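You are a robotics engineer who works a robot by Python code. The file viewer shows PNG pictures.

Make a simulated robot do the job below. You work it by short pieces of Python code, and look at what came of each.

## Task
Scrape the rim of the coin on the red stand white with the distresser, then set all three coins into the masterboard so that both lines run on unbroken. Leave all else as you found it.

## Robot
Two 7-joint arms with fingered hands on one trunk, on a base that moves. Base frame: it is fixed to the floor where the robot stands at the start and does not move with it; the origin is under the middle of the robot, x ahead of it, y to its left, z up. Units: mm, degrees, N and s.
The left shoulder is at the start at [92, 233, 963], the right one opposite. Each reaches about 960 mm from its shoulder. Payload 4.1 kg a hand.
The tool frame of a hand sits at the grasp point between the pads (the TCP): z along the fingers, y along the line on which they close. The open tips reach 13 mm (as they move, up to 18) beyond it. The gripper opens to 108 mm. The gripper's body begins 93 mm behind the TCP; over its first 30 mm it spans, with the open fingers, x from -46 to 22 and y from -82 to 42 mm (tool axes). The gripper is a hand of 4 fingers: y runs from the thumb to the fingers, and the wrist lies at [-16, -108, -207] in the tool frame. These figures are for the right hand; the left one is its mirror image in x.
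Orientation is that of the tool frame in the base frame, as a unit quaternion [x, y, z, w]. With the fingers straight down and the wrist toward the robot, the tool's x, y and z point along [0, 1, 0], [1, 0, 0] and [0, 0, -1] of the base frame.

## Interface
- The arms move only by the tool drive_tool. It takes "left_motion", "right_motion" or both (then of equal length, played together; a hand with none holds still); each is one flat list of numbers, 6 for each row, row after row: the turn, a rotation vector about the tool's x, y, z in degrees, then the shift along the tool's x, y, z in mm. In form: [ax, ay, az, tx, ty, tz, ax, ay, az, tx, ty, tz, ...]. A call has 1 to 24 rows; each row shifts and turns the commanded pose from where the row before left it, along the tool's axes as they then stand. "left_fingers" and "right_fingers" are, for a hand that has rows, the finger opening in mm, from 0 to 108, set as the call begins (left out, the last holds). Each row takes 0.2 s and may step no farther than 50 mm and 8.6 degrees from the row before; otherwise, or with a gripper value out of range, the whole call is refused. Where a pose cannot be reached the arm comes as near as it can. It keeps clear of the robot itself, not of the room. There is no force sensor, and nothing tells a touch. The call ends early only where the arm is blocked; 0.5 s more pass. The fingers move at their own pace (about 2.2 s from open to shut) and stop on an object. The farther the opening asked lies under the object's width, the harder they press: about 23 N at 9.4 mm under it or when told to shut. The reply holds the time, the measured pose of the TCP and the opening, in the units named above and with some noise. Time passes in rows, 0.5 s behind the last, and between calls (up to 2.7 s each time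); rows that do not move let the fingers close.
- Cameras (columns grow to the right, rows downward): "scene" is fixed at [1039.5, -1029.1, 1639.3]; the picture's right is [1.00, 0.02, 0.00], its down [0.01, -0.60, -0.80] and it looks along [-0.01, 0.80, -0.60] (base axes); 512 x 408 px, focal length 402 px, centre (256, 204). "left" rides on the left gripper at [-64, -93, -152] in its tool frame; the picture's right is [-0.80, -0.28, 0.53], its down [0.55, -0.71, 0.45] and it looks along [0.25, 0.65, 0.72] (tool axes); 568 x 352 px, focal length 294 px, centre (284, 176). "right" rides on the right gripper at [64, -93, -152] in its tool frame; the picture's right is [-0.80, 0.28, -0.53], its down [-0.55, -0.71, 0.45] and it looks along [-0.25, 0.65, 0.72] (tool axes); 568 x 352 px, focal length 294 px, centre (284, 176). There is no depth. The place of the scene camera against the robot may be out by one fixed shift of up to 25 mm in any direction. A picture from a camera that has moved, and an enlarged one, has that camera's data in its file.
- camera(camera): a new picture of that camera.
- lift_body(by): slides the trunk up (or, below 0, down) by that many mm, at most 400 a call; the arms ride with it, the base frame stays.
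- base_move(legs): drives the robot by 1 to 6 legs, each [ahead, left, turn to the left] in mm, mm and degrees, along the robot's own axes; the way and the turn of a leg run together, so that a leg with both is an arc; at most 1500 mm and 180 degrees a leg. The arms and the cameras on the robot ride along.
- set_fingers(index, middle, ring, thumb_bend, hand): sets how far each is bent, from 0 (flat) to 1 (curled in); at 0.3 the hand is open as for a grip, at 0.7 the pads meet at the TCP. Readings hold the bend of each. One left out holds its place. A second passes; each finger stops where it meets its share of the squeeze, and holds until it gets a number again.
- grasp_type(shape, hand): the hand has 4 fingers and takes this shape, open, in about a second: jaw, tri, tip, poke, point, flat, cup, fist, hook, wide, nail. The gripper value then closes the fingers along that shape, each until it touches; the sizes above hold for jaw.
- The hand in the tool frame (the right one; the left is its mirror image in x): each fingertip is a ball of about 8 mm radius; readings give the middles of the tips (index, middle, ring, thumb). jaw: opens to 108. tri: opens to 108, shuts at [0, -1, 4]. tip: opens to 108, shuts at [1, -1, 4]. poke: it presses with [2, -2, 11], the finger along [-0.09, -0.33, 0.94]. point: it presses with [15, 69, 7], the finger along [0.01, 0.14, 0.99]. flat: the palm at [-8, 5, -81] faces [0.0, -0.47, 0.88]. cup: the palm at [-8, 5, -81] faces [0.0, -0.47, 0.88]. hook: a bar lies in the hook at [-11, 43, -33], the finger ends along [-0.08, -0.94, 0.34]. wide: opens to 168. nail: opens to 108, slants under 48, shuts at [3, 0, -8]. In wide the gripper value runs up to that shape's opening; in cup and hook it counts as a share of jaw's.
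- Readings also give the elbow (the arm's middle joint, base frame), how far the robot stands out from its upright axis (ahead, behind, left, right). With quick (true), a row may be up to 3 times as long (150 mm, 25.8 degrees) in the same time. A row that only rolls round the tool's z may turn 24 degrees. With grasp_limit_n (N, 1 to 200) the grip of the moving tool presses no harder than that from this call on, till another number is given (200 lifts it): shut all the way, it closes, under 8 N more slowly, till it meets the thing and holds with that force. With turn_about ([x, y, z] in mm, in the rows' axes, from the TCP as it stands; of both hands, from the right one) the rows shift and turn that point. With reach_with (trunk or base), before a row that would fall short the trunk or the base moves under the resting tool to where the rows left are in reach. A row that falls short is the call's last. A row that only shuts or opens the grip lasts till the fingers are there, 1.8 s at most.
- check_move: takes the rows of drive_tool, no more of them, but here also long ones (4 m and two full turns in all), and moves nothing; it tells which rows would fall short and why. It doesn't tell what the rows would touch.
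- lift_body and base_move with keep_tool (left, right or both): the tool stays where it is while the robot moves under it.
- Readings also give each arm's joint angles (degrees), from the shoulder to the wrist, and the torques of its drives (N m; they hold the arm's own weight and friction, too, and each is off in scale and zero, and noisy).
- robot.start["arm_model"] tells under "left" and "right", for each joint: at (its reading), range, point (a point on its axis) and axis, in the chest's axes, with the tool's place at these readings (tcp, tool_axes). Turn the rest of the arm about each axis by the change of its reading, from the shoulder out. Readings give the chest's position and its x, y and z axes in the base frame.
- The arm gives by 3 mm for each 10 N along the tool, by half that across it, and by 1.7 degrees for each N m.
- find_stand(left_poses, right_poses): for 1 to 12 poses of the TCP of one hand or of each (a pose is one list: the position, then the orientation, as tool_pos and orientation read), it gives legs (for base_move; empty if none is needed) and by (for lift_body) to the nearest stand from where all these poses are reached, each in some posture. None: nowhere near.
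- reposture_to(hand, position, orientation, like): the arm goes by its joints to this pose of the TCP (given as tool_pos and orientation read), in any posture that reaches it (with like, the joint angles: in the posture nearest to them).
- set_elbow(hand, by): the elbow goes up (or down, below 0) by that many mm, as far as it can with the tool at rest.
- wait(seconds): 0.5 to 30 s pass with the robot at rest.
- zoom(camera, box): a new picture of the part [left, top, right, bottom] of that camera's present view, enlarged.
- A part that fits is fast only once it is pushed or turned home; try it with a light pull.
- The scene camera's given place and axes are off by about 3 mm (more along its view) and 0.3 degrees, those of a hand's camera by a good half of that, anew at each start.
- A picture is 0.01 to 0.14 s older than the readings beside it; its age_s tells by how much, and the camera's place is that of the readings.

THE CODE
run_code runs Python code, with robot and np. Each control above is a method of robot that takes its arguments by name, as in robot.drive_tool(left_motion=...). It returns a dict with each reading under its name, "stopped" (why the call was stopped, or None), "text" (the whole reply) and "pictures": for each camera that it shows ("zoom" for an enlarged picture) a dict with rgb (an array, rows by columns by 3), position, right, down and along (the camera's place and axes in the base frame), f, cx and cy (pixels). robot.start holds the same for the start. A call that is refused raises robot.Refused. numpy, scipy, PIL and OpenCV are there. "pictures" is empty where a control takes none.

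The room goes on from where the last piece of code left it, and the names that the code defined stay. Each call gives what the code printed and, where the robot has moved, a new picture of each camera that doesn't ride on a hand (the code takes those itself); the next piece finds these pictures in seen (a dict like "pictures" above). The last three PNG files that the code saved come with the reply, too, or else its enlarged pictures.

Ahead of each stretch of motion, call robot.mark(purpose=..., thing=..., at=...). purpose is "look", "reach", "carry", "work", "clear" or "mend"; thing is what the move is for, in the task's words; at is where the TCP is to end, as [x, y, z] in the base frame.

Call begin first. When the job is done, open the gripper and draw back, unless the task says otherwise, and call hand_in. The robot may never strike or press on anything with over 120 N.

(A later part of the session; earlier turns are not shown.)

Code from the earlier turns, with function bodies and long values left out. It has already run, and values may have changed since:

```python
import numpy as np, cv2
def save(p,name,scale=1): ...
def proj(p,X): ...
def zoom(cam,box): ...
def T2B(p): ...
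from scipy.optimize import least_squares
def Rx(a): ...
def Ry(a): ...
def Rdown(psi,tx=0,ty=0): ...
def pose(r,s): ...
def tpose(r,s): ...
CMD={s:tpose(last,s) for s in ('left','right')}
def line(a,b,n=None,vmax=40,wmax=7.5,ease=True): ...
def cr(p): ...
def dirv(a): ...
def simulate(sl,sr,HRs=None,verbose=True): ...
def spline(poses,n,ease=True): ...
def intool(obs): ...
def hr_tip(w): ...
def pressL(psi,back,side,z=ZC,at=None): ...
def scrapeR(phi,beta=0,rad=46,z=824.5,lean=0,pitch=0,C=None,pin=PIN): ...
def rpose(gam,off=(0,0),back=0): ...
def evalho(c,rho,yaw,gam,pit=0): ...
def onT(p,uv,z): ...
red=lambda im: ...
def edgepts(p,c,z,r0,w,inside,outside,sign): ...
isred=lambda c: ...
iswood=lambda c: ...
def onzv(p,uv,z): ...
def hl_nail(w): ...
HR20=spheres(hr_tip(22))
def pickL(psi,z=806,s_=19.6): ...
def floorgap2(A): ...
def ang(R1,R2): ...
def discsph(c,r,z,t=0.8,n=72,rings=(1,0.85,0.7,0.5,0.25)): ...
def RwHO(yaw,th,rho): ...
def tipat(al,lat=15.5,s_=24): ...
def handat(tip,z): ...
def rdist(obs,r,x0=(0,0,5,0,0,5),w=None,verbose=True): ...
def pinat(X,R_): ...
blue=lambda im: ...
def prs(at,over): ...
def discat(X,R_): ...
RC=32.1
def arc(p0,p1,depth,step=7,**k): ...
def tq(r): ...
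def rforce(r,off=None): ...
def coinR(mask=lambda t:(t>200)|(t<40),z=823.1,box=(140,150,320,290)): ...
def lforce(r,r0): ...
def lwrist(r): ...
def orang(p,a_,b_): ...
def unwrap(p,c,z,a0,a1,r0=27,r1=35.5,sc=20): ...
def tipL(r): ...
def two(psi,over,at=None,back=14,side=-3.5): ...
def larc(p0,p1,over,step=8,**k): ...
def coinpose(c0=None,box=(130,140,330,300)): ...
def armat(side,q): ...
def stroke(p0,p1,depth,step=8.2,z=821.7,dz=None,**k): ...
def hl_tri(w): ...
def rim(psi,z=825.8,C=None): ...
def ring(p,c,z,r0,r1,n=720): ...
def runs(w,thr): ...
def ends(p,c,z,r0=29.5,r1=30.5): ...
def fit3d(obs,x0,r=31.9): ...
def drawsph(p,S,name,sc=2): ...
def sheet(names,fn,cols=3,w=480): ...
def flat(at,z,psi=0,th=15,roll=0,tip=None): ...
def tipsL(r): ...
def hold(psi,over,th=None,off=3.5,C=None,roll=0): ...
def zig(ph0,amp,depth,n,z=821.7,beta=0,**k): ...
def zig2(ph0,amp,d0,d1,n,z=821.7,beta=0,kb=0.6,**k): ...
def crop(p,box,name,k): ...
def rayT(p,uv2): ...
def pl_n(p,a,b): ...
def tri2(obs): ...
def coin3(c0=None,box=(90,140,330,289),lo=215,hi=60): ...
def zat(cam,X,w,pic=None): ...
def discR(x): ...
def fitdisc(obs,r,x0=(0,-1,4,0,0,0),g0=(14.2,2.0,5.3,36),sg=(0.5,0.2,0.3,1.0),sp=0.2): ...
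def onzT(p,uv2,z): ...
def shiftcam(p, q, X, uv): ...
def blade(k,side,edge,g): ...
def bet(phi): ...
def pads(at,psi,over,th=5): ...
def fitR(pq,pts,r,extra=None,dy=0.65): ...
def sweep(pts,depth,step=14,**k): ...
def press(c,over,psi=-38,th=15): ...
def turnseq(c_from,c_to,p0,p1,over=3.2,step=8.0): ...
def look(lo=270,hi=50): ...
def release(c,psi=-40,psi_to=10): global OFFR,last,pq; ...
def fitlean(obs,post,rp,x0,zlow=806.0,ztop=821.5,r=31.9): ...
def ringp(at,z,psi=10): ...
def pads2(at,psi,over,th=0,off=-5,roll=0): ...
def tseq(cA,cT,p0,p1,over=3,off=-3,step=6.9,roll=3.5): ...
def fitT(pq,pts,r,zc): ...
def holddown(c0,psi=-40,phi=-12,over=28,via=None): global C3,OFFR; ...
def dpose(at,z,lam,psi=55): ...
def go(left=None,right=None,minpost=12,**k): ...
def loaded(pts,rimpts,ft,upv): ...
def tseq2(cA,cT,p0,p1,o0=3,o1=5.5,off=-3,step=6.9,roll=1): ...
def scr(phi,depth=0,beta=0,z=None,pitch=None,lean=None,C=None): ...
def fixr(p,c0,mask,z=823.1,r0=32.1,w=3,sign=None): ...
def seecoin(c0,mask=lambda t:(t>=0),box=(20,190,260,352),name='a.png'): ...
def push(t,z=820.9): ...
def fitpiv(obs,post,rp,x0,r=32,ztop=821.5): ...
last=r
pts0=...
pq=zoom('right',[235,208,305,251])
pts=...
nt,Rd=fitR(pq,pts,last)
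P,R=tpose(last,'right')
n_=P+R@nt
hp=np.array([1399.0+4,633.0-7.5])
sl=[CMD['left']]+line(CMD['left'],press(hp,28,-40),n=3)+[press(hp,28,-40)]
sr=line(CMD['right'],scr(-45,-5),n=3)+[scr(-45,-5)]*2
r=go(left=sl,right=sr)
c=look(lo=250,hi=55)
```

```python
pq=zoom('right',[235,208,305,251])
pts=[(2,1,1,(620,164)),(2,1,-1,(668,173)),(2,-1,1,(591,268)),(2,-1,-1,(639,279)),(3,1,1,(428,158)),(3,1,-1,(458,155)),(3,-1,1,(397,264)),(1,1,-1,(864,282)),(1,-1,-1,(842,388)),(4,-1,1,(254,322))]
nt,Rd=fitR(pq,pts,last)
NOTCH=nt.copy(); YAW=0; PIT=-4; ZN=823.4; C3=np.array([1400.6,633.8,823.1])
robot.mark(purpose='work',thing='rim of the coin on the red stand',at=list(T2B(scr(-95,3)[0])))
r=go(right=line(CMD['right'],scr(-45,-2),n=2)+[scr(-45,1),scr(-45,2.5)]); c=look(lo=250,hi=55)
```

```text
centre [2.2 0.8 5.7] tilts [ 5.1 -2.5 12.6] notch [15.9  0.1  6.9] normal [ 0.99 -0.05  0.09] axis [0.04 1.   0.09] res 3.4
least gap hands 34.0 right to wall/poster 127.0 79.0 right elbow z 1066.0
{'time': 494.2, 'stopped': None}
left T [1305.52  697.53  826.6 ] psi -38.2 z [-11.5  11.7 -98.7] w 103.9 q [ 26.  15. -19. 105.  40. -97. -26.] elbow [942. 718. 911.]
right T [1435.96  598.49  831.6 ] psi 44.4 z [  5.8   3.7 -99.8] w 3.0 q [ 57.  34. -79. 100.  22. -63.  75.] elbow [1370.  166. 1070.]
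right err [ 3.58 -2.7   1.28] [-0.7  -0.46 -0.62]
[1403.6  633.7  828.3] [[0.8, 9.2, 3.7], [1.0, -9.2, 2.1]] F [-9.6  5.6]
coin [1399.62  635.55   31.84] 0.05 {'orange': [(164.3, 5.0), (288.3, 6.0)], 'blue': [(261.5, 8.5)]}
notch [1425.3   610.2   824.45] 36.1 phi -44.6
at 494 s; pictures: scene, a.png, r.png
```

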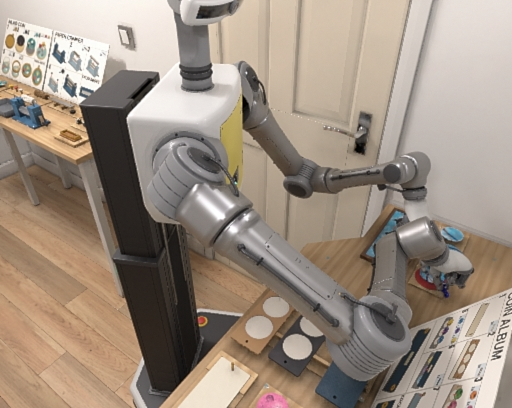

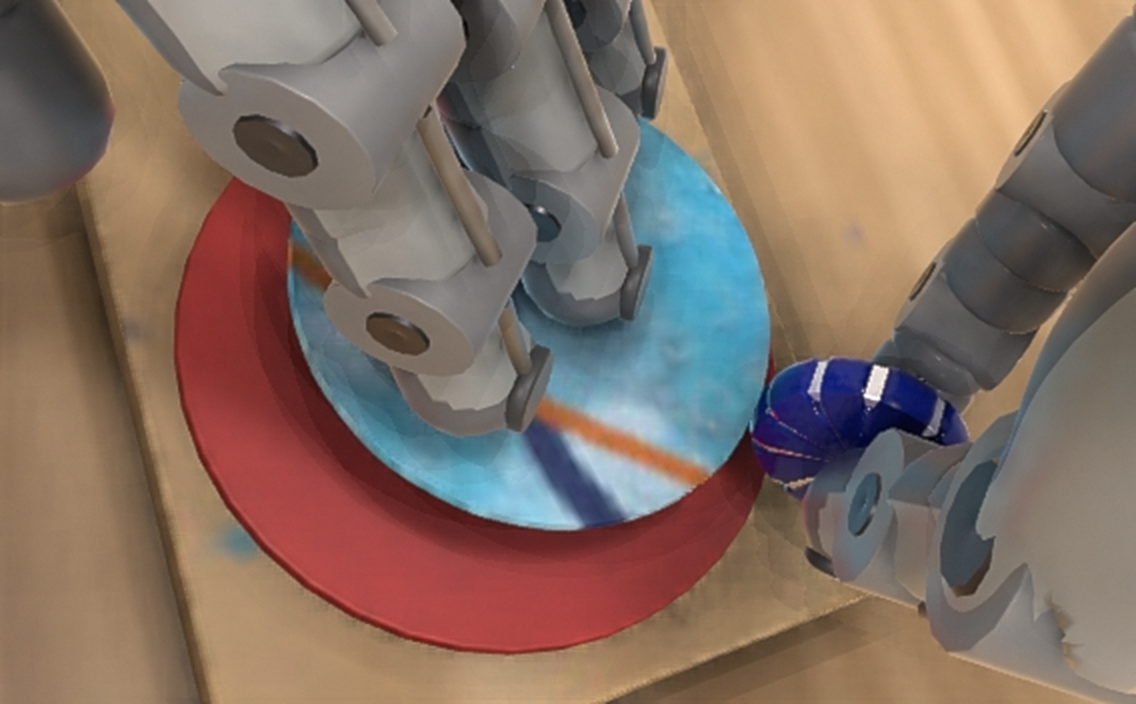

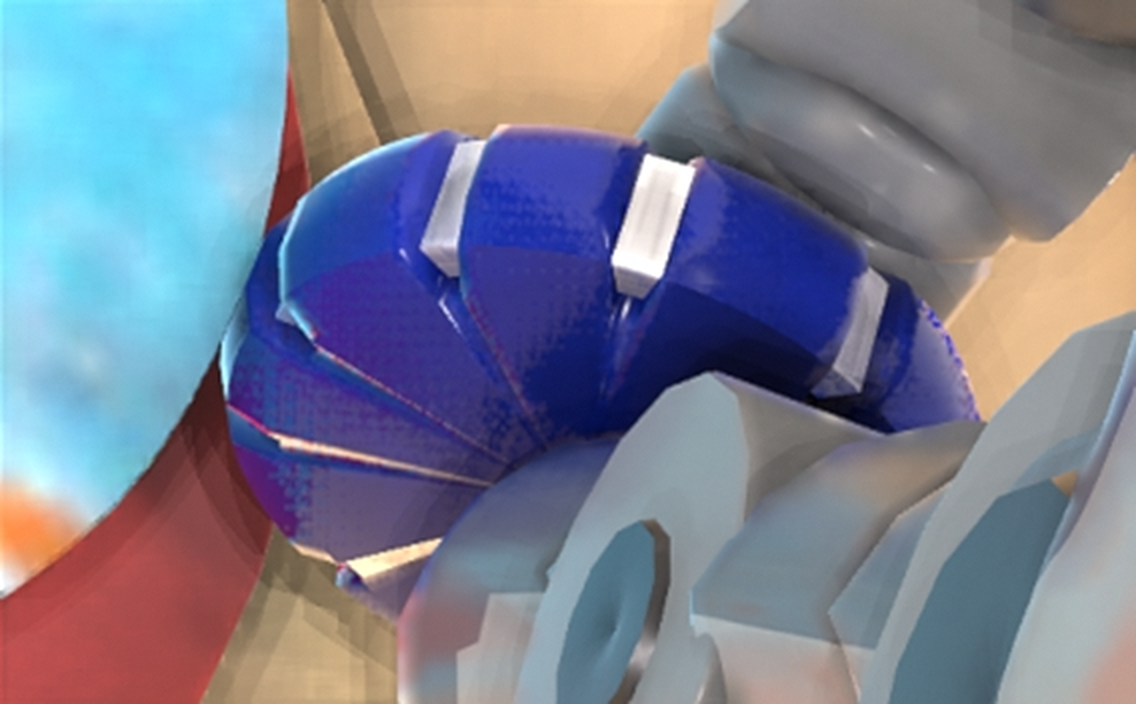

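```python
r=go(right=sweep([-45,-20,-62,-20,-45],2.5,step=12),quick=True); c=look(lo=250,hi=55)
```

```text
least gap hands 29.0 right to wall/poster 122.0 51.0 right elbow z 1047.0
{'time': 497.5, 'stopped': None}
left T [1304.99  697.41  826.4 ] psi -38.4 z [-11.6  11.8 -98.6] w 103.9 q [ 26.  15. -19. 105.  40. -97. -26.] elbow [945. 718. 910.]
right T [1436.41  597.83  831.5 ] psi 44.8 z [  5.4   4.1 -99.8] w 4.3 q [ 56.  34. -79. 100.  22. -63.  74.] elbow [1367.  165. 1070.]
right err [ 4.03 -3.36  1.18] [-0.46 -0.26 -0.2 ]
[1403.7  634.2  828.2] [[0.9, 8.5, 4.1], [0.5, -10.0, 3.2]] F [-7.6  2.1]
coin [1399.59  634.37   32.07] 0.03 {'orange': [(165.1, 5.0), (288.1, 5.5)], 'blue': [(175.3, 3.0), (196.8, 2.0), (261.2, 9.0)]}
notch [1425.64  609.49  824.43] 36.0 phi -43.7
at 498 s; pictures: scene, a.png, r.png
```

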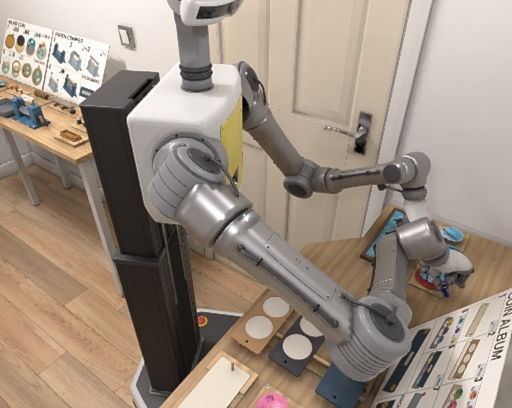

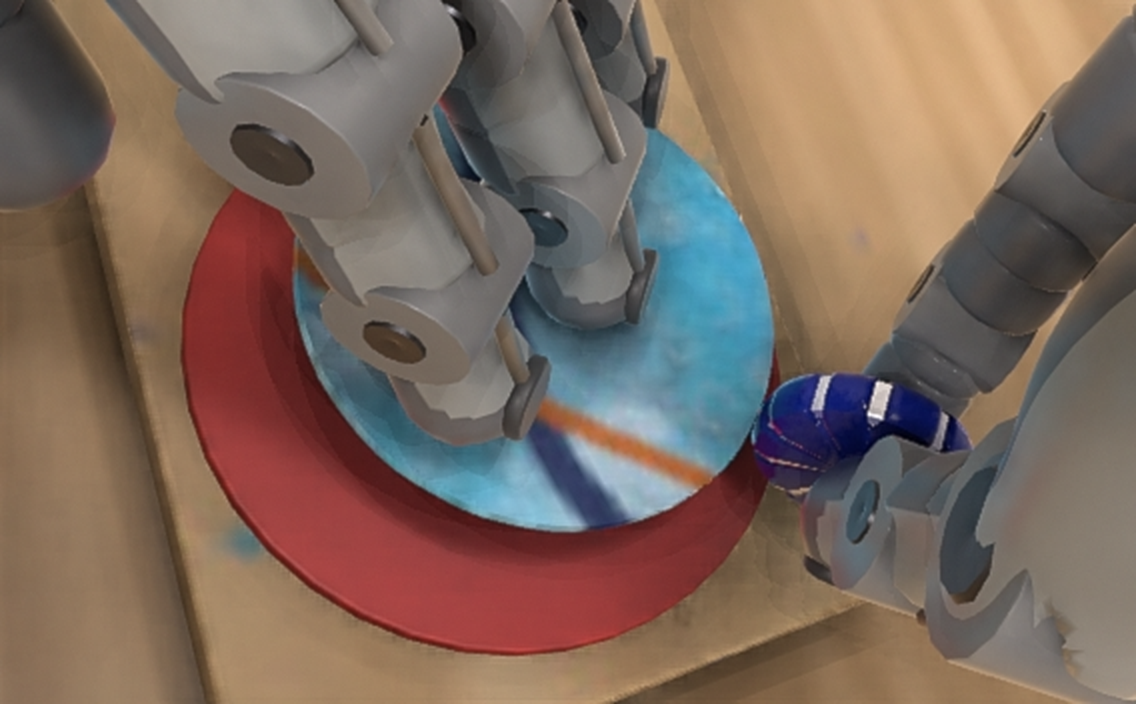

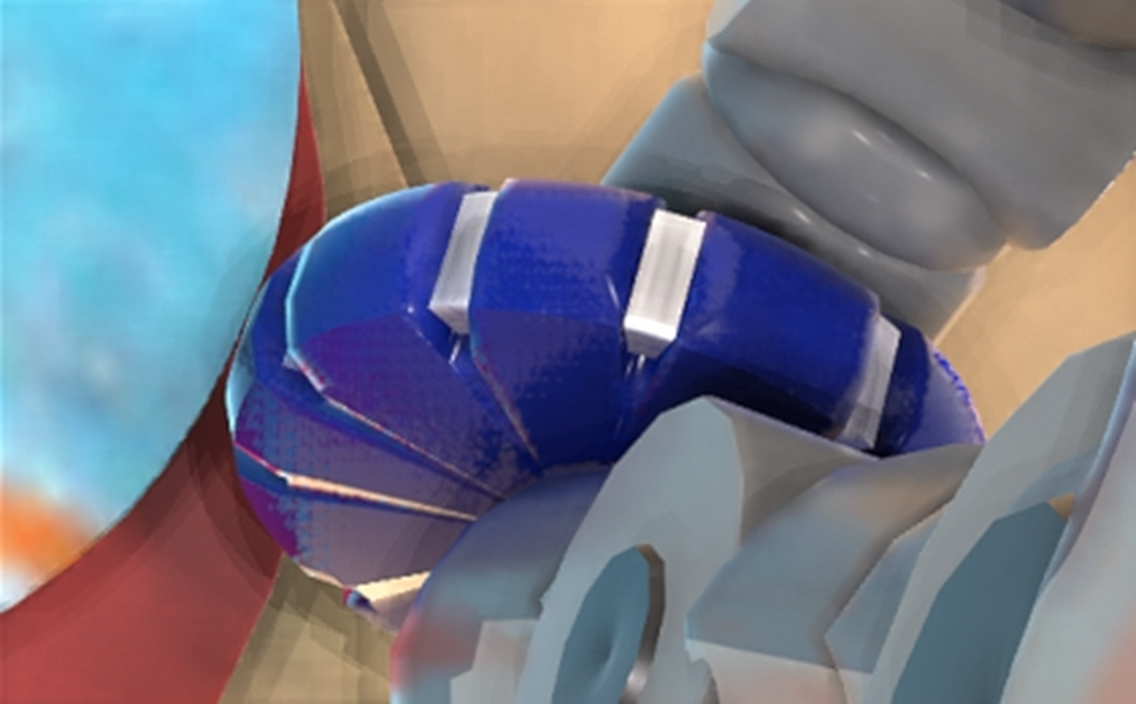

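```python
NOTCH=np.array([18.6,0,6.0]); C3=np.array([1400.0,634.6,823.1])
ZN=822.0
r=go(right=[scr(-45,2.5,z=824),scr(-45,2.5,z=823),scr(-45,2.8,z=822),scr(-45,3.2,z=821.6),scr(-43,3.5,z=821.8)]); c=look(lo=250,hi=55)
```

```text
least gap hands 34.0 right to wall/poster 132.0 85.0 right elbow z 1066.0
{'time': 499.0, 'stopped': None}
left T [1304.37  698.32  826.4 ] psi -38.4 z [-11.7  12.  -98.6] w 103.9 q [ 26.  15. -19. 105.  40. -97. -26.] elbow [945. 718. 910.]
right T [1437.35  599.82  827.7 ] psi 46.6 z [  5.4   5.  -99.7] w 4.3 q [ 56.  34. -79.  99.  22. -60.  73.] elbow [1369.  162. 1069.]
right err [ 3.12 -2.29 -0.09] [-0.04 -0.35 -0.4 ]
[1403.1  635.1  828. ] [[0.9, 8.5, 4.1], [0.5, -10.0, 3.2]] F [-7.9  1. ]
coin [1399.22  635.51   31.97] 0.04 {'orange': [(165.1, 4.5), (288.5, 6.0)], 'blue': [(196.8, 2.5), (261.6, 8.5)]}
notch [1424.16  612.9   821.62] 33.7 phi -42.2
at 499 s; pictures: scene, a.png, r.png
```

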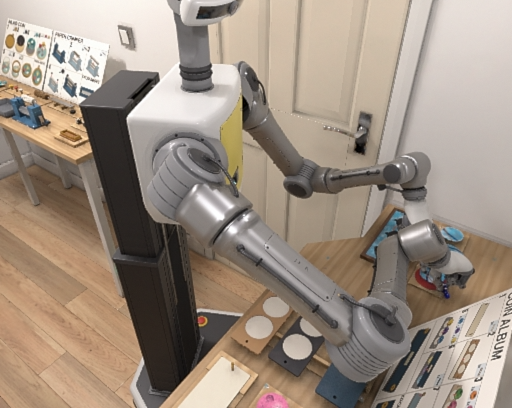

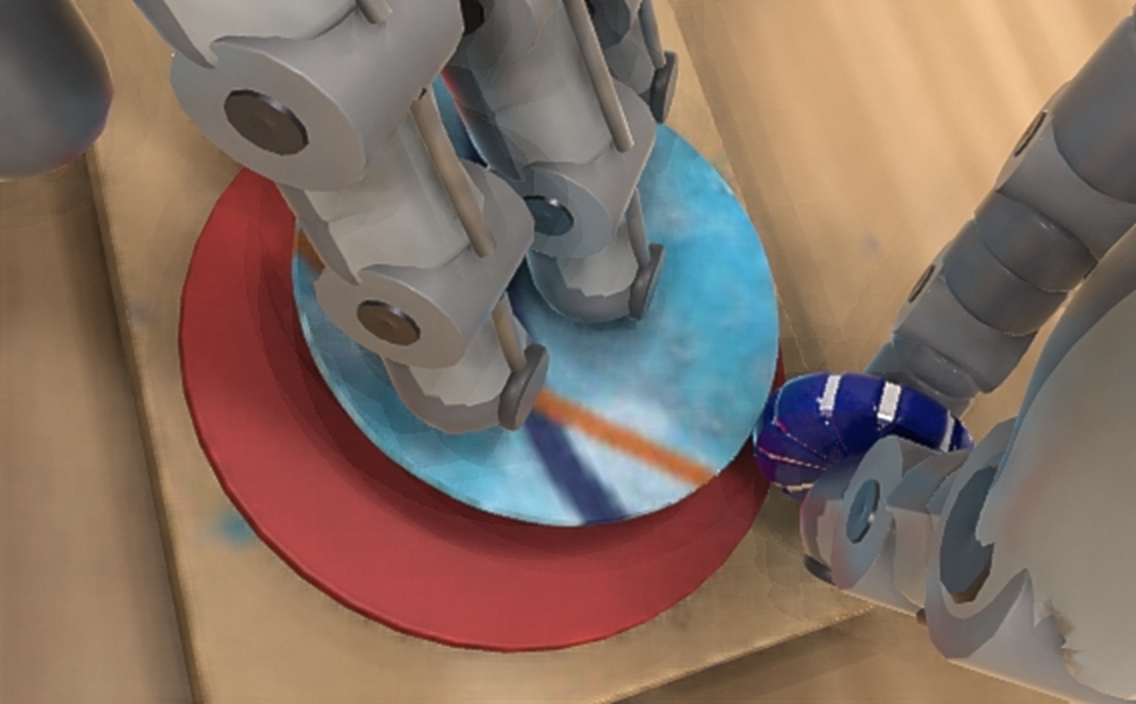

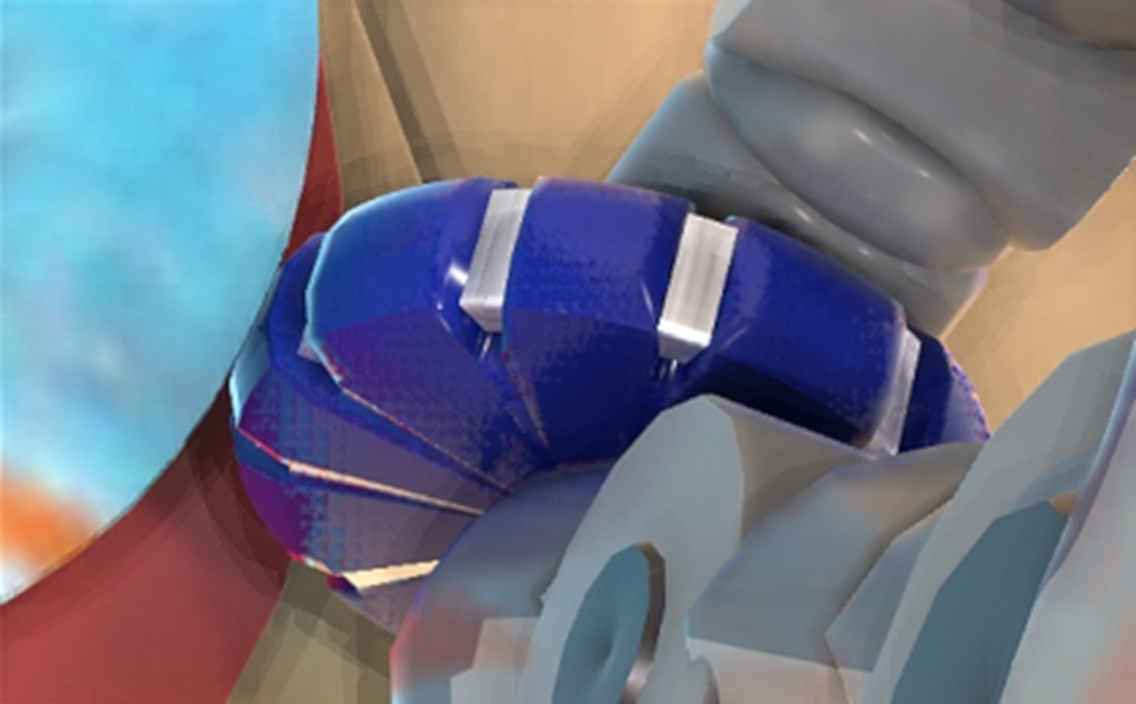

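```python
def mount(side):
    s=robot.start; P,R=pose(s,side); p=s['pictures'][side]
    return R.T@(np.array(p['position'])-P), R.T@np.array([p['right'],p['down'],p['along']]).T
MR=mount('right'); ML=mount('left'); print(MR,ML)
def camtool(p,M):
    return dict(p,position=M[0],right=M[1][:,0],down=M[1][:,1],along=M[1][:,2])
def fitH(pq,pts,yc=0.2):
    p=camtool(pq,MR); g=(13.78,1.85,5.2,0,36); pin=np.array([1.0,yc,3.2])
    def f(x):
        Rd=discR(x); X=np.array([x[:3]+Rd@blade(k,s,e,g) for k,s,e,_ in pts]); d=np.linalg.norm(X[0]-p['position'])
        return np.r_[((proj(p,X)*2-np.array([q[3] for q in pts]))/2*d/p['f']).ravel()/0.12,(pin-x[:3])@Rd[:,1]/0.1,(x[3]-5)/3,x[4]/8]
    s=least_squares(f,[3,0,4,6,0,5.]); x=s.x; Rd=discR(x); nt=x[:3]+Rd@blade(4,0,0,g)
    print('centre',x[:3].round(1),'tilts',x[3:].round(1),'notch',nt.round(1),'normal',(Rd@blade(4,0,0,g)/13.78).round(2),'res',np.abs(s.fun).max().round(1)); return nt,x
pq=zoom('right',[235,208,305,251])
print('seated at TCP 828.6'); fitH(pq,pts0)
print('free, 493 s'); fitH(pq,pts)
ptsN=[(2,1,1,(690,213)),(2,1,-1,(737,228)),(2,-1,1,(660,320)),(2,-1,-1,(709,334)),(3,1,1,(494,190)),(3,1,-1,(531,189)),(3,-1,1,(462,300)),(3,-1,-1,(503,302)),(1,1,-1,(920,344)),(4,-1,1,(299,350))]
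print('now, TCP 827.7'); fitH(pq,ptsN)
```

```text
(array([  63.84,  -91.43, -151.66]), array([[-0.8 , -0.55, -0.25],
       [ 0.28, -0.71,  0.65],
       [-0.53,  0.45,  0.72]])) (array([ -64.67,  -91.09, -152.4 ]), array([[-0.8 ,  0.55,  0.25],
       [-0.28, -0.7 ,  0.65],
       [ 0.53,  0.45,  0.72]]))
seated at TCP 828.6
centre [4.4 0.5 0. ] tilts [ 3.9 -1.   5.2] notch [17.8  0.   3.1] normal [ 0.97 -0.03  0.22] res 4.8
free, 493 s
centre [4.1 0.5 1.7] tilts [ 5.8 -0.4 11. ] notch [17.8  0.2  3.3] normal [ 0.99 -0.02  0.12] res 5.1
now, TCP 827.7
centre [2.2 0.3 2.6] tilts [ 5.5 -1.4 18.4] notch [16.  -0.   2.5] normal [ 1.   -0.02 -0.01] res 3.2
at 499 s; pictures: 937_zoom.png
```

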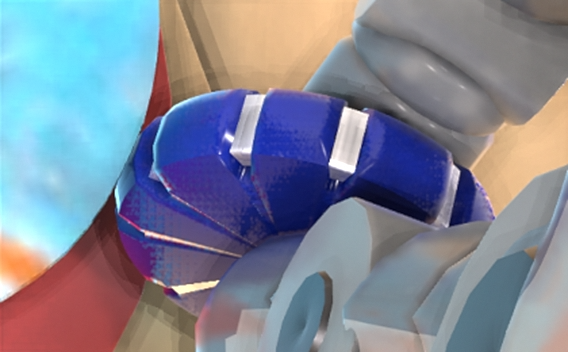

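```python
robot.mark(purpose='mend',thing='distresser',at=list(T2B(scr(-43,-2,z=828)[0])))
r=go(right=[scr(-43,3.5,z=z_) for z_ in (823.5,825.5,827.5,829.5,830.5)]+[scr(-43,1,z=830),scr(-43,-2,z=828),scr(-43,-3,z=825)]); c=look(lo=250,hi=55); OFFR=tq(r)
pq=zoom('right',[235,208,305,251])
```

```text
least gap hands 34.0 right to wall/poster 127.0 80.0 right elbow z 1070.0
{'time': 501.1, 'stopped': None}
left T [1304.42  698.96  823.7 ] psi -38.4 z [-11.8  11.8 -98.6] w 103.9 q [ 26.  15. -19. 105.  40. -97. -26.] elbow [945. 718. 910.]
right T [1438.51  598.31  831.5 ] psi 46.8 z [  4.8   5.  -99.8] w 4.3 q [ 56.  35. -78. 100.  22. -60.  72.] elbow [1369.  156. 1072.]
right err [-0.48  0.64  0.51] [-0.02 -0.01 -0.23]
[1404.2  633.9  826.7] [[0.9, 8.5, 4.1], [1.1, -9.1, 2.4]] F [-0.3  0.5]
coin [1400.5  634.3   32. ] 0.05 {'orange': [(288.2, 6.0)], 'blue': [(194.9, 1.5), (197.0, 2.0), (261.3, 8.0)]}
notch [1425.25  611.35  825.51] 33.8 phi -42.8
at 501 s; pictures: scene, a.png, r.png
```

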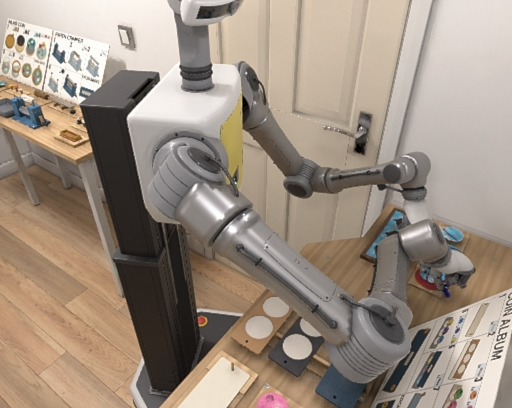

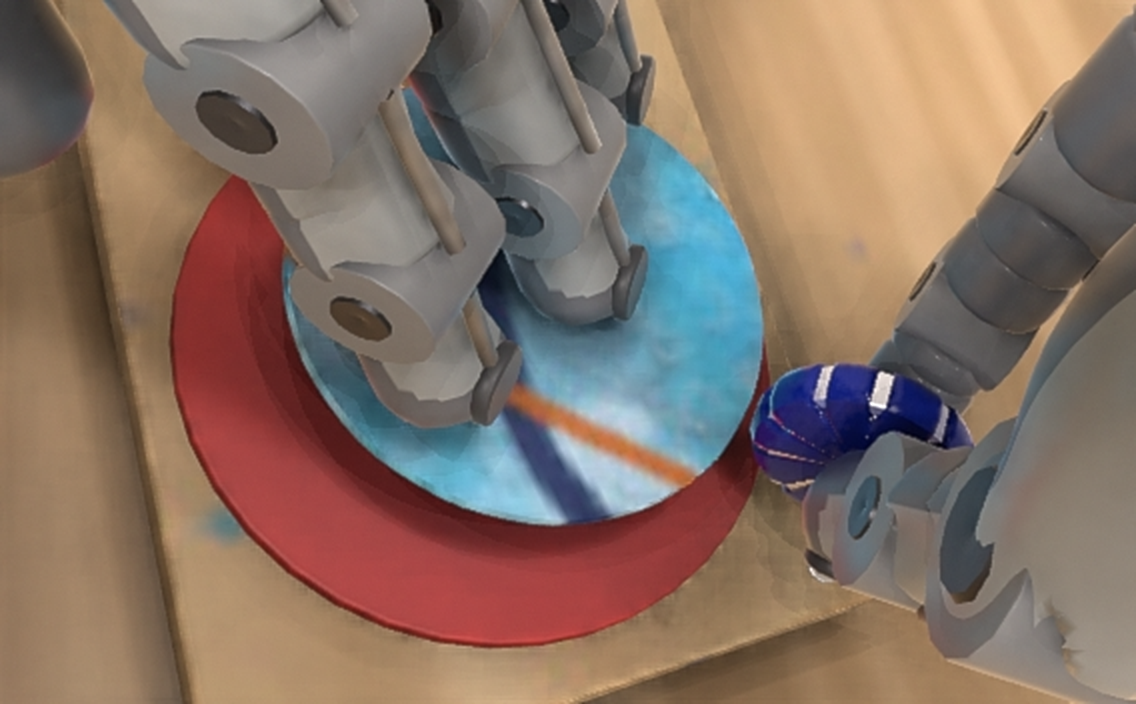

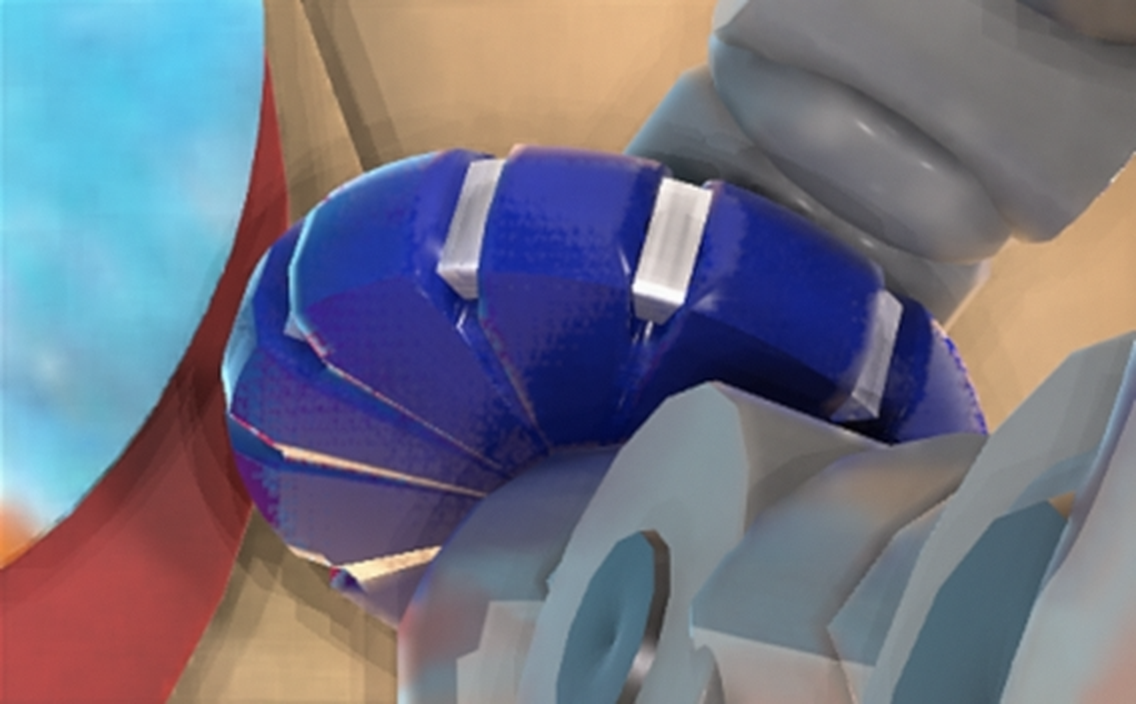

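```python
ptsN=[(2,1,1,(665,178)),(2,1,-1,(712,190)),(2,-1,1,(634,282)),(2,-1,-1,(685,292)),(3,1,1,(469,162)),(3,1,-1,(504,159)),(3,-1,1,(439,265)),(3,-1,-1,(476,266)),(1,1,-1,(902,305)),(1,-1,-1,(878,412)),(4,-1,1,(286,332))]
nt,x=fitH(pq,ptsN)
for L_ in (0,-3,-5):
    LEAN=L_; o=simulate([CMD['left']],sweep([9,-95],4,step=14),HR20,verbose=False); print(L_,o[:,0].round(),o[:,4].round())
LEAN=0
```

```text
centre [3.  0.5 1.8] tilts [ 7.3  0.2 14.3] notch [16.7  0.4  2.7] normal [ 1.   -0.    0.06] res 3.8
0 [26. 29. 34. 33. 30. 25. 20. 14.] [ 28.  40.  63.  85. 101. 107. 110. 111.]
-3 [26. 29. 34. 34. 31. 25. 18.  7.] [ 37.  49.  73.  93.  98. 102. 106. 110.]
-5 [26. 29. 34. 34. 31. 25. 13.  1.] [ 43.  55.  80.  96.  98. 101. 105. 109.]
at 501 s; pictures: none, as the robot has not moved
```

```python
NOTCH=np.array([19.1,0.4,5.1]); YAW=0; PIT=-6; ZN=822.4; C3=np.array([1400.4,634.3,823.1])
def lean_(phi): return float(np.interp(phi,[-90,-65],[-1,-6]))
def scr(phi,depth=0,beta=0,z=None,pitch=None,lean=None,C=None):
    C=C3 if C is None else C
    R_=Rdown(phi+90+beta-YAW)@Ry(lean_(phi) if lean is None else lean)@Rx(PIT if pitch is None else pitch); c=C+(RC-depth)*dirv(phi); c[2]=ZN if z is None else z
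    return c-R_@NOTCH,R_
robot.mark(purpose='work',thing='rim of the coin on the red stand',at=list(T2B(scr(-90,3)[0])))
r=go(right=[scr(-44,-3,z=824,lean=-3),scr(-45,-2.5,z=823.5),scr(-43,0.5,z=823.3),scr(-39,1.8,z=822.8),scr(-35,2.2,z=822.2),scr(-31,2.5,z=821.7),scr(-28,2.8,z=822)]); c=look(lo=240,hi=45)
```

```text
least gap hands 36.0 right to wall/poster 133.0 79.0 right elbow z 1065.0
{'time': 503.0, 'stopped': None}
left T [1304.64  697.05  825.1 ] psi -38.4 z [-11.6  11.8 -98.6] w 103.9 q [ 26.  15. -19. 105.  40. -97. -26.] elbow [943. 716. 911.]
right T [1443.63  610.81  830.1 ] psi 62.6 z [ 14.5   4.3 -98.8] w 4.3 q [ 60.  36. -83.  97.  23. -50.  61.] elbow [1378.  164. 1090.]
right err [ 1.49 -0.24  1.1 ] [-0.05 -0.26 -0.01]
[1401.9  632.7  827.4] [[0.9, 8.5, 4.1], [1.1, -9.1, 2.4]] F [-4.4 -1.5]
coin [1401.05  634.01   32.23] 0.03 {'orange': [(164.5, 5.5), (288.5, 6.0)], 'blue': [(174.8, 2.0), (261.5, 8.5)]}
notch [1427.79  620.3   823.02] 30.1 phi -27.1
at 503 s; pictures: scene, a.png, r.png
```

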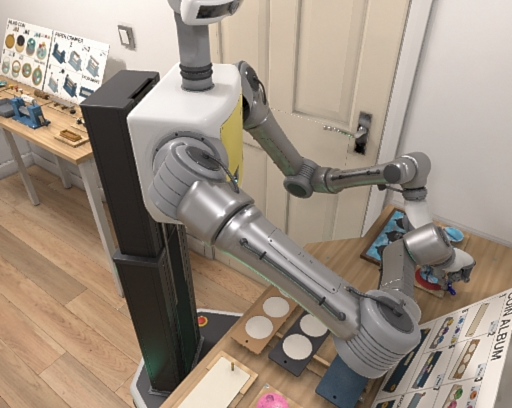

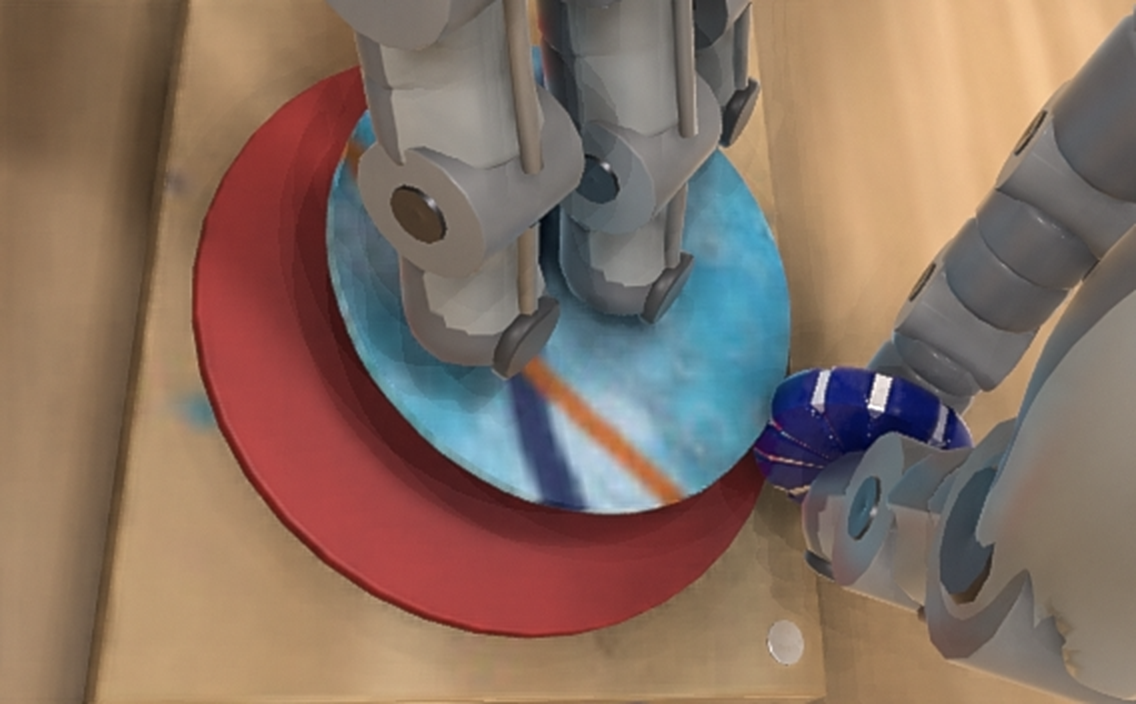

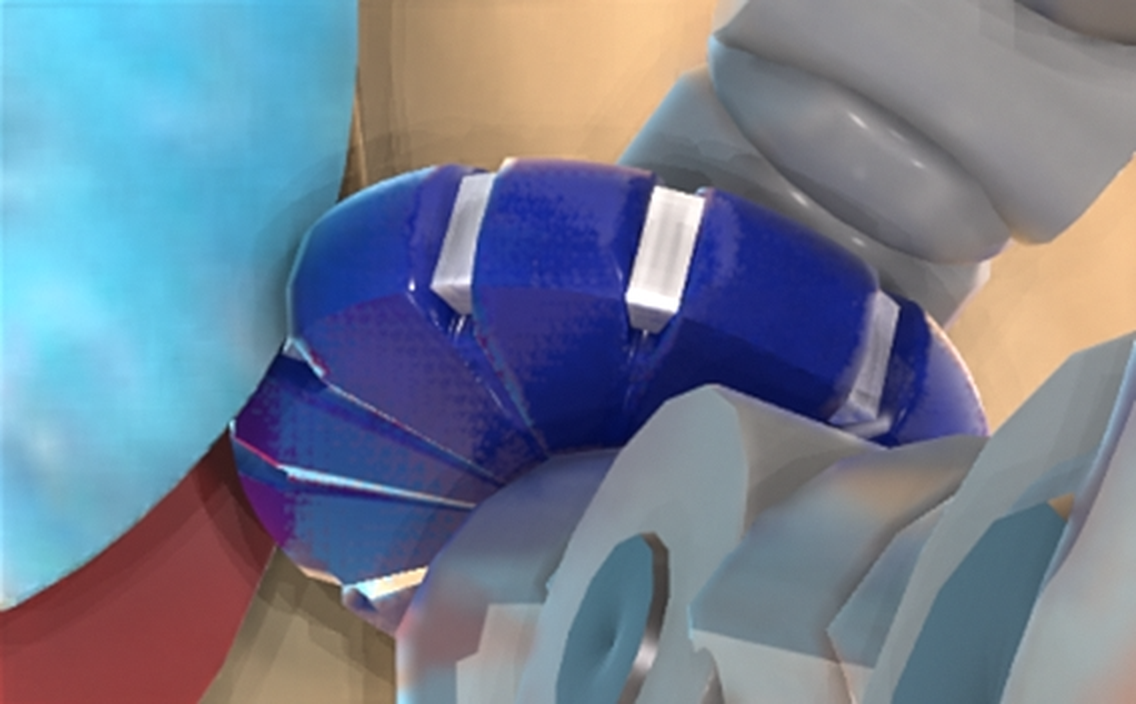

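```python
ZN=822.4
r=go(right=[scr(-28,4.5)]+sweep([-28,13,-88,-45],5.3,step=12),quick=True); c=look(lo=250,hi=55)
```

```text
least gap hands 19.0 right to wall/poster 96.0 32.0 right elbow z 1038.0
{'time': 507.1, 'stopped': None}
left T [1304.05  693.85  824.  ] psi -40.2 z [-11.5  11.9 -98.6] w 103.9 q [ 26.  15. -20. 105.  41. -97. -28.] elbow [946. 720. 913.]
right T [1431.53  601.76  830.4 ] psi 45.7 z [ 15.4  -0.4 -98.8] w 4.3 q [ 56.  31. -80. 100.  16. -68.  73.] elbow [1365.  176. 1058.]
right err [-0.22  0.13  1.  ] [-0.24 -0.37  0.07]
[1399.   626.5  826.5] [[0.6, 12.2, 5.0], [2.2, -4.8, 1.0]] F [-4.  -0.2]
coin [1403.74  626.49   31.34] 0.63 {'orange': [(235.8, 7.5), (290.3, 6.0)], 'blue': [(198.3, 12.5), (208.8, 2.0), (306.9, 2.5), (348.9, 4.0)]}
notch [1419.15  615.43  823.26] 19.0 phi -35.7
at 507 s; pictures: scene, a.png, r.png
```

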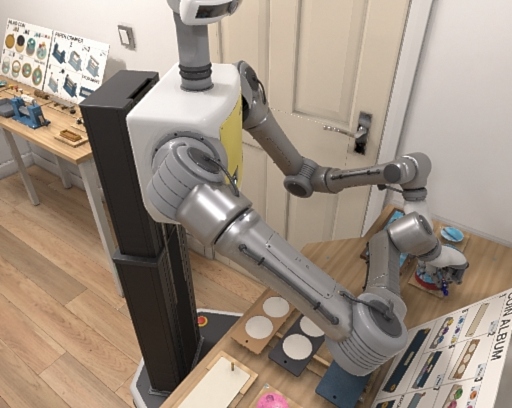

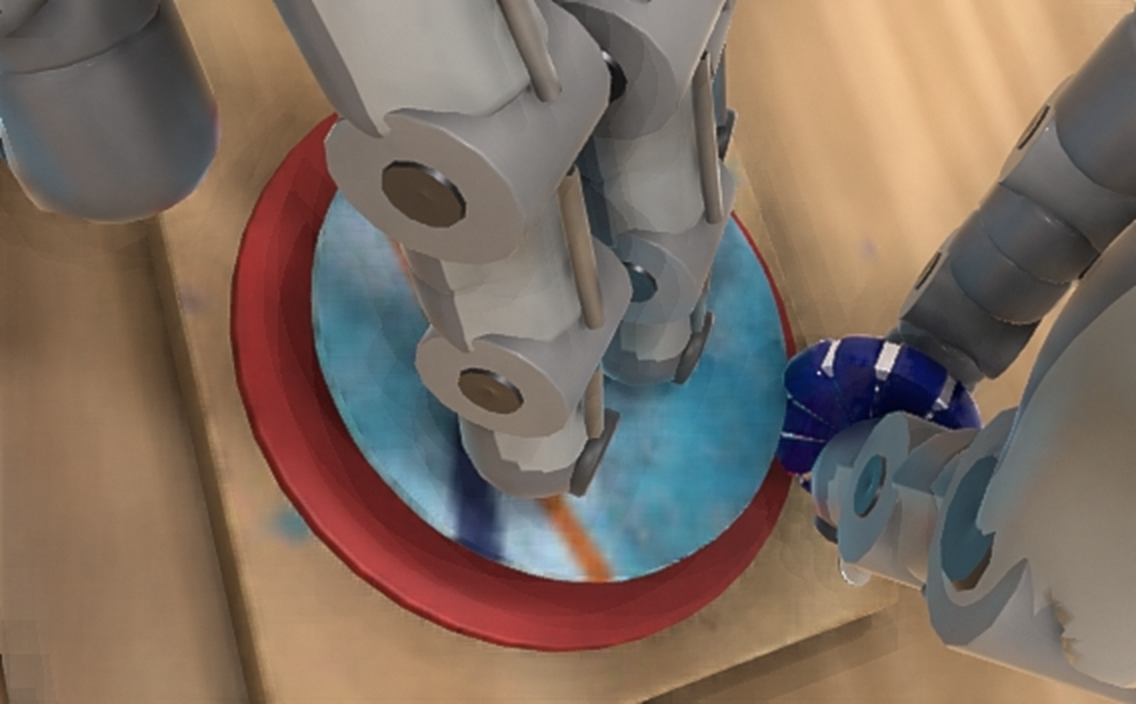

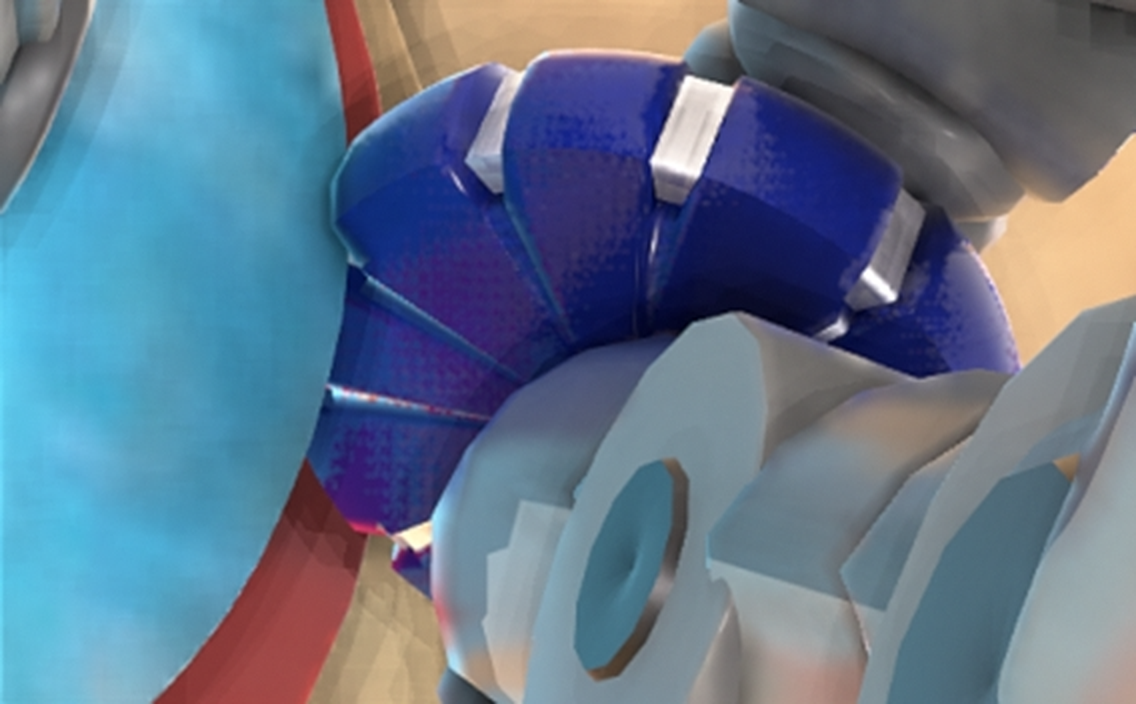

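```python
p=zoom('right',[90,140,330,289]); save(p,'a.png',2)
Q=np.array([onzT(cr(p),uv,823.1) for uv in [(335,195),(315,280),(330,385),(385,480),(460,540),(600,581),(700,548),(770,470),(784,350),(740,225)]])
s=least_squares(lambda x:np.linalg.norm(Q[:,:2]-x[:2],axis=1)-x[2],[1396,625,32]); print(s.x,s.fun.round(1))
c,res_,n=fixr(cr(p),s.x,lambda t:(t>150)|(t<20)); print(c,res_,n,ends(cr(p),c,823.1))
print(tipsL(last))
```

```text
[1395.06  630.09   32.32] [-0.1 -0.3  0.   0.3  0.   0.2 -0.3  0.  -0.3  0.4]
[1394.56  629.68] 0.1 58 {'orange': [(255.7, 5.5)], 'blue': [(228.0, 9.0), (320.3, 5.0), (331.3, 10.0), (341.3, 4.5)]}
[[1377.1  614.1  832.9]
 [1399.   626.5  826.5]
 [1409.   650.4  833.3]
 [1339.2  644.9  844.5]]
at 507 s; pictures: a.png
```

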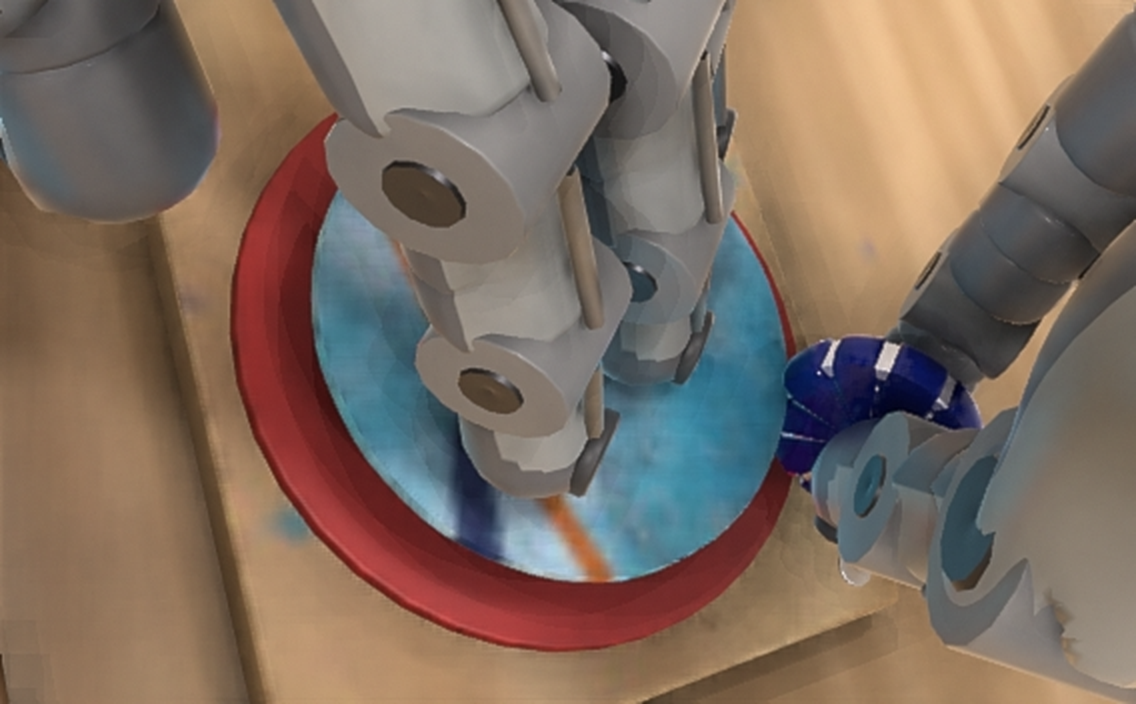

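```python
Pn,Rn=CMD['right']; dout=dirv(-38)
Rl=Rdown(70)@Ry(3)@Rx(-22); atl=np.array([1492.,650,832])
robot.mark(purpose='carry',thing='distresser',at=list(T2B([1492,650,817])))
sr=[(Pn+dout*k,Rn) for k in (2,6,13)]+spline([(Pn+dout*13,Rn),(Pn+dout*28+[0,0,5],Rn),(atl,Rl)],8)
hp2=hp+[3.5,4.5]
sl=[CMD['left']]*3+line(CMD['left'],press(hp2,26,-40),n=4)
r=go(left=sl,right=sr); print(tipsL(r),r['right_fingertips'])
pq=zoom('right',[235,200,315,250]); save(pq,'r.png',2)
c=seecoin((1399,633),box=(20,120,260,269))
```

```text
least gap hands 35.0 right to wall/poster 78.0 -7.0 right elbow z 1059.0
Traceback (most recent call last):
  File "code338", line 7, in <module>
    r=go(left=sl,right=sr); print(tipsL(r),r['right_fingertips'])
  File "code261", line 11, in go
    assert o[:,4].min()>=minpost and o[:,3].min()>=15 and o[:,9].min()>=900,'right arm too near'
           ^^^^^^^^^^^^^^^^^^^^^^^^^^^^^^^^^^^^^^^^^^^^^^^^^^^^^^^^^^^^^^^^
AssertionError: right arm too near
at 507 s; pictures: none, as the robot has not moved
```

```python
for psi_,at_ in [(40,(1492,650)),(50,(1492,650)),(50,(1490,675)),(60,(1490,680)),(40,(1500,620)),(30,(1500,620))]:
    Rl=Rdown(psi_)@Ry(3)@Rx(-22); atl=np.array([*at_,832.])
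    sr=[(Pn+dout*k,Rn) for k in (2,6,13)]+spline([(Pn+dout*13,Rn),(Pn+dout*28+[0,0,5],Rn),(atl,Rl),(atl-[0,0,15],Rl)],10)
    o=simulate([CMD['left']],sr,HR20,verbose=False); print(psi_,at_,o[:,0].min().round(),o[:,3].min().round(),o[:,4].min().round(),o[:,9].min().round(),o[:,6].max().round())
```

```text
40 (1492, 650) 31.0 89.0 68.0 1009.0 0.0
50 (1492, 650) 35.0 86.0 42.0 1014.0 0.0
50 (1490, 675) 33.0 88.0 53.0 1014.0 0.0
60 (1490, 680) 35.0 86.0 31.0 1025.0 0.0
40 (1500, 620) 35.0 81.0 50.0 1010.0 0.0
30 (1500, 620) 34.0 84.0 69.0 1007.0 0.0
at 507 s; pictures: none, as the robot has not moved
```

```python
def mirror(S): S=S.copy(); S[:,0]*=-1; return S
HN=lambda w:mirror(hl_nail(w))
print(np.round(HR20[:3]),np.round(hl_nail(30)[:3]))
for psi_,at_ in [(50,(1520,640)),(55,(1520,650)),(60,(1520,665))]:
    Rl=Rdown(psi_)@Ry(3)@Rx(-22); atl=np.array([*at_,832.])
    sr=[(Pn+dout*k,Rn) for k in (2,6,13)]+spline([(Pn+dout*13,Rn),(Pn+dout*28+[0,0,5],Rn),(atl,Rl),(atl-[0,0,15],Rl)],10)
    o=simulate([CMD['left']],sr,HR20,verbose=False); print(psi_,at_,o[:,0].min().round(),o[:,3].min().round(),o[:,4].min().round(),o[:,9].min().round(),o[:,6].max().round())
    g=(np.r_[np.array(at_)-16*dirv(psi_)[:2],802],Rdown(psi_-33))
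    o=simulate([CMD['left']],line(sr[-1],g),HN(45),verbose=False); print('  grip',o[:,0].min().round(),o[:,3].min().round(),o[:,4].min().round(),o[:,9].min().round(),o[:,6].max().round())
```

```text
[[ 12.  33. -88.  11.]
 [ 11.  34. -81.  11.]
 [ 10.  35. -75.  11.]] [[-10.  33. -86.  11.]
 [ -9.  35. -80.  11.]
 [ -8.  37. -74.  11.]]
50 (1520, 640) 35.0 58.0 17.0 1019.0 0.0
  grip 39.0 49.0 27.0 1024.0 0.0
55 (1520, 650) 35.0 57.0 10.0 1024.0 0.0
  grip 39.0 50.0 20.0 1028.0 0.0
60 (1520, 665) 35.0 56.0 5.0 1033.0 0.0
  grip 37.0 51.0 14.0 1036.0 0.0
at 507 s; pictures: none, as the robot has not moved
```

```python
Rl=Rdown(50)@Ry(3)@Rx(-22); atl=np.array([1516.,646,830])
robot.mark(purpose='carry',thing='distresser',at=list(T2B(atl-[0,0,13])))
sr=[(Pn+dout*k,Rn) for k in (2,6,13)]+spline([(Pn+dout*13,Rn),(Pn+dout*28+[0,0,5],Rn),(atl,Rl)],8)
sl=[CMD['left']]*3+line(CMD['left'],press(hp2,26,-40),n=4)
r=go(left=sl,right=sr); print(tipsL(r),r['right_fingertips'])
pq=zoom('right',[235,200,315,250]); save(pq,'r.png',2)
p2=zat('scene',atl,85); save(p2,'c.png',2)
p=robot.camera(camera='right')['pictures']['right']; save(p,'a.png',2)
```

```text
least gap hands 35.0 right to wall/poster 62.0 28.0 right elbow z 1026.0
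left elbow at end [959 720 918] least gap to wall/handle 110 104 ik err 0
{'time': 510.5, 'stopped': None}
left T [1306.12  696.13  826.4 ] psi -41.4 z [-12.   12.3 -98.5] w 103.9 q [ 27.  16. -20. 104.  42. -98. -28.] elbow [947. 721. 919.]
right T [1516.7   647.32  829.8 ] psi 48.8 z [ 20.8  31.3 -92.7] w 5.1 q [ 50.  29. -71.  81.   1. -37.  75.] elbow [1343.  170. 1024.]
left err [ 0.18 -4.48 13.04] [-2.8  -4.39 -1.53]
right err [ 0.7   1.32 -0.2 ] [-0.28 -0.19 -0.16]
[[1377.6  615.   834.7]
 [1401.2  627.   827. ]
 [1410.3  650.6  834.9]
 [1340.4  646.5  846.6]] [[0.3, 10.7, 5.4], [-9.1, -3.1, -64.5], [-27.1, -4.2, -71.8], [1.9, -5.8, 1.8]]
at 511 s; pictures: scene, r.png, c.png, a.png
```

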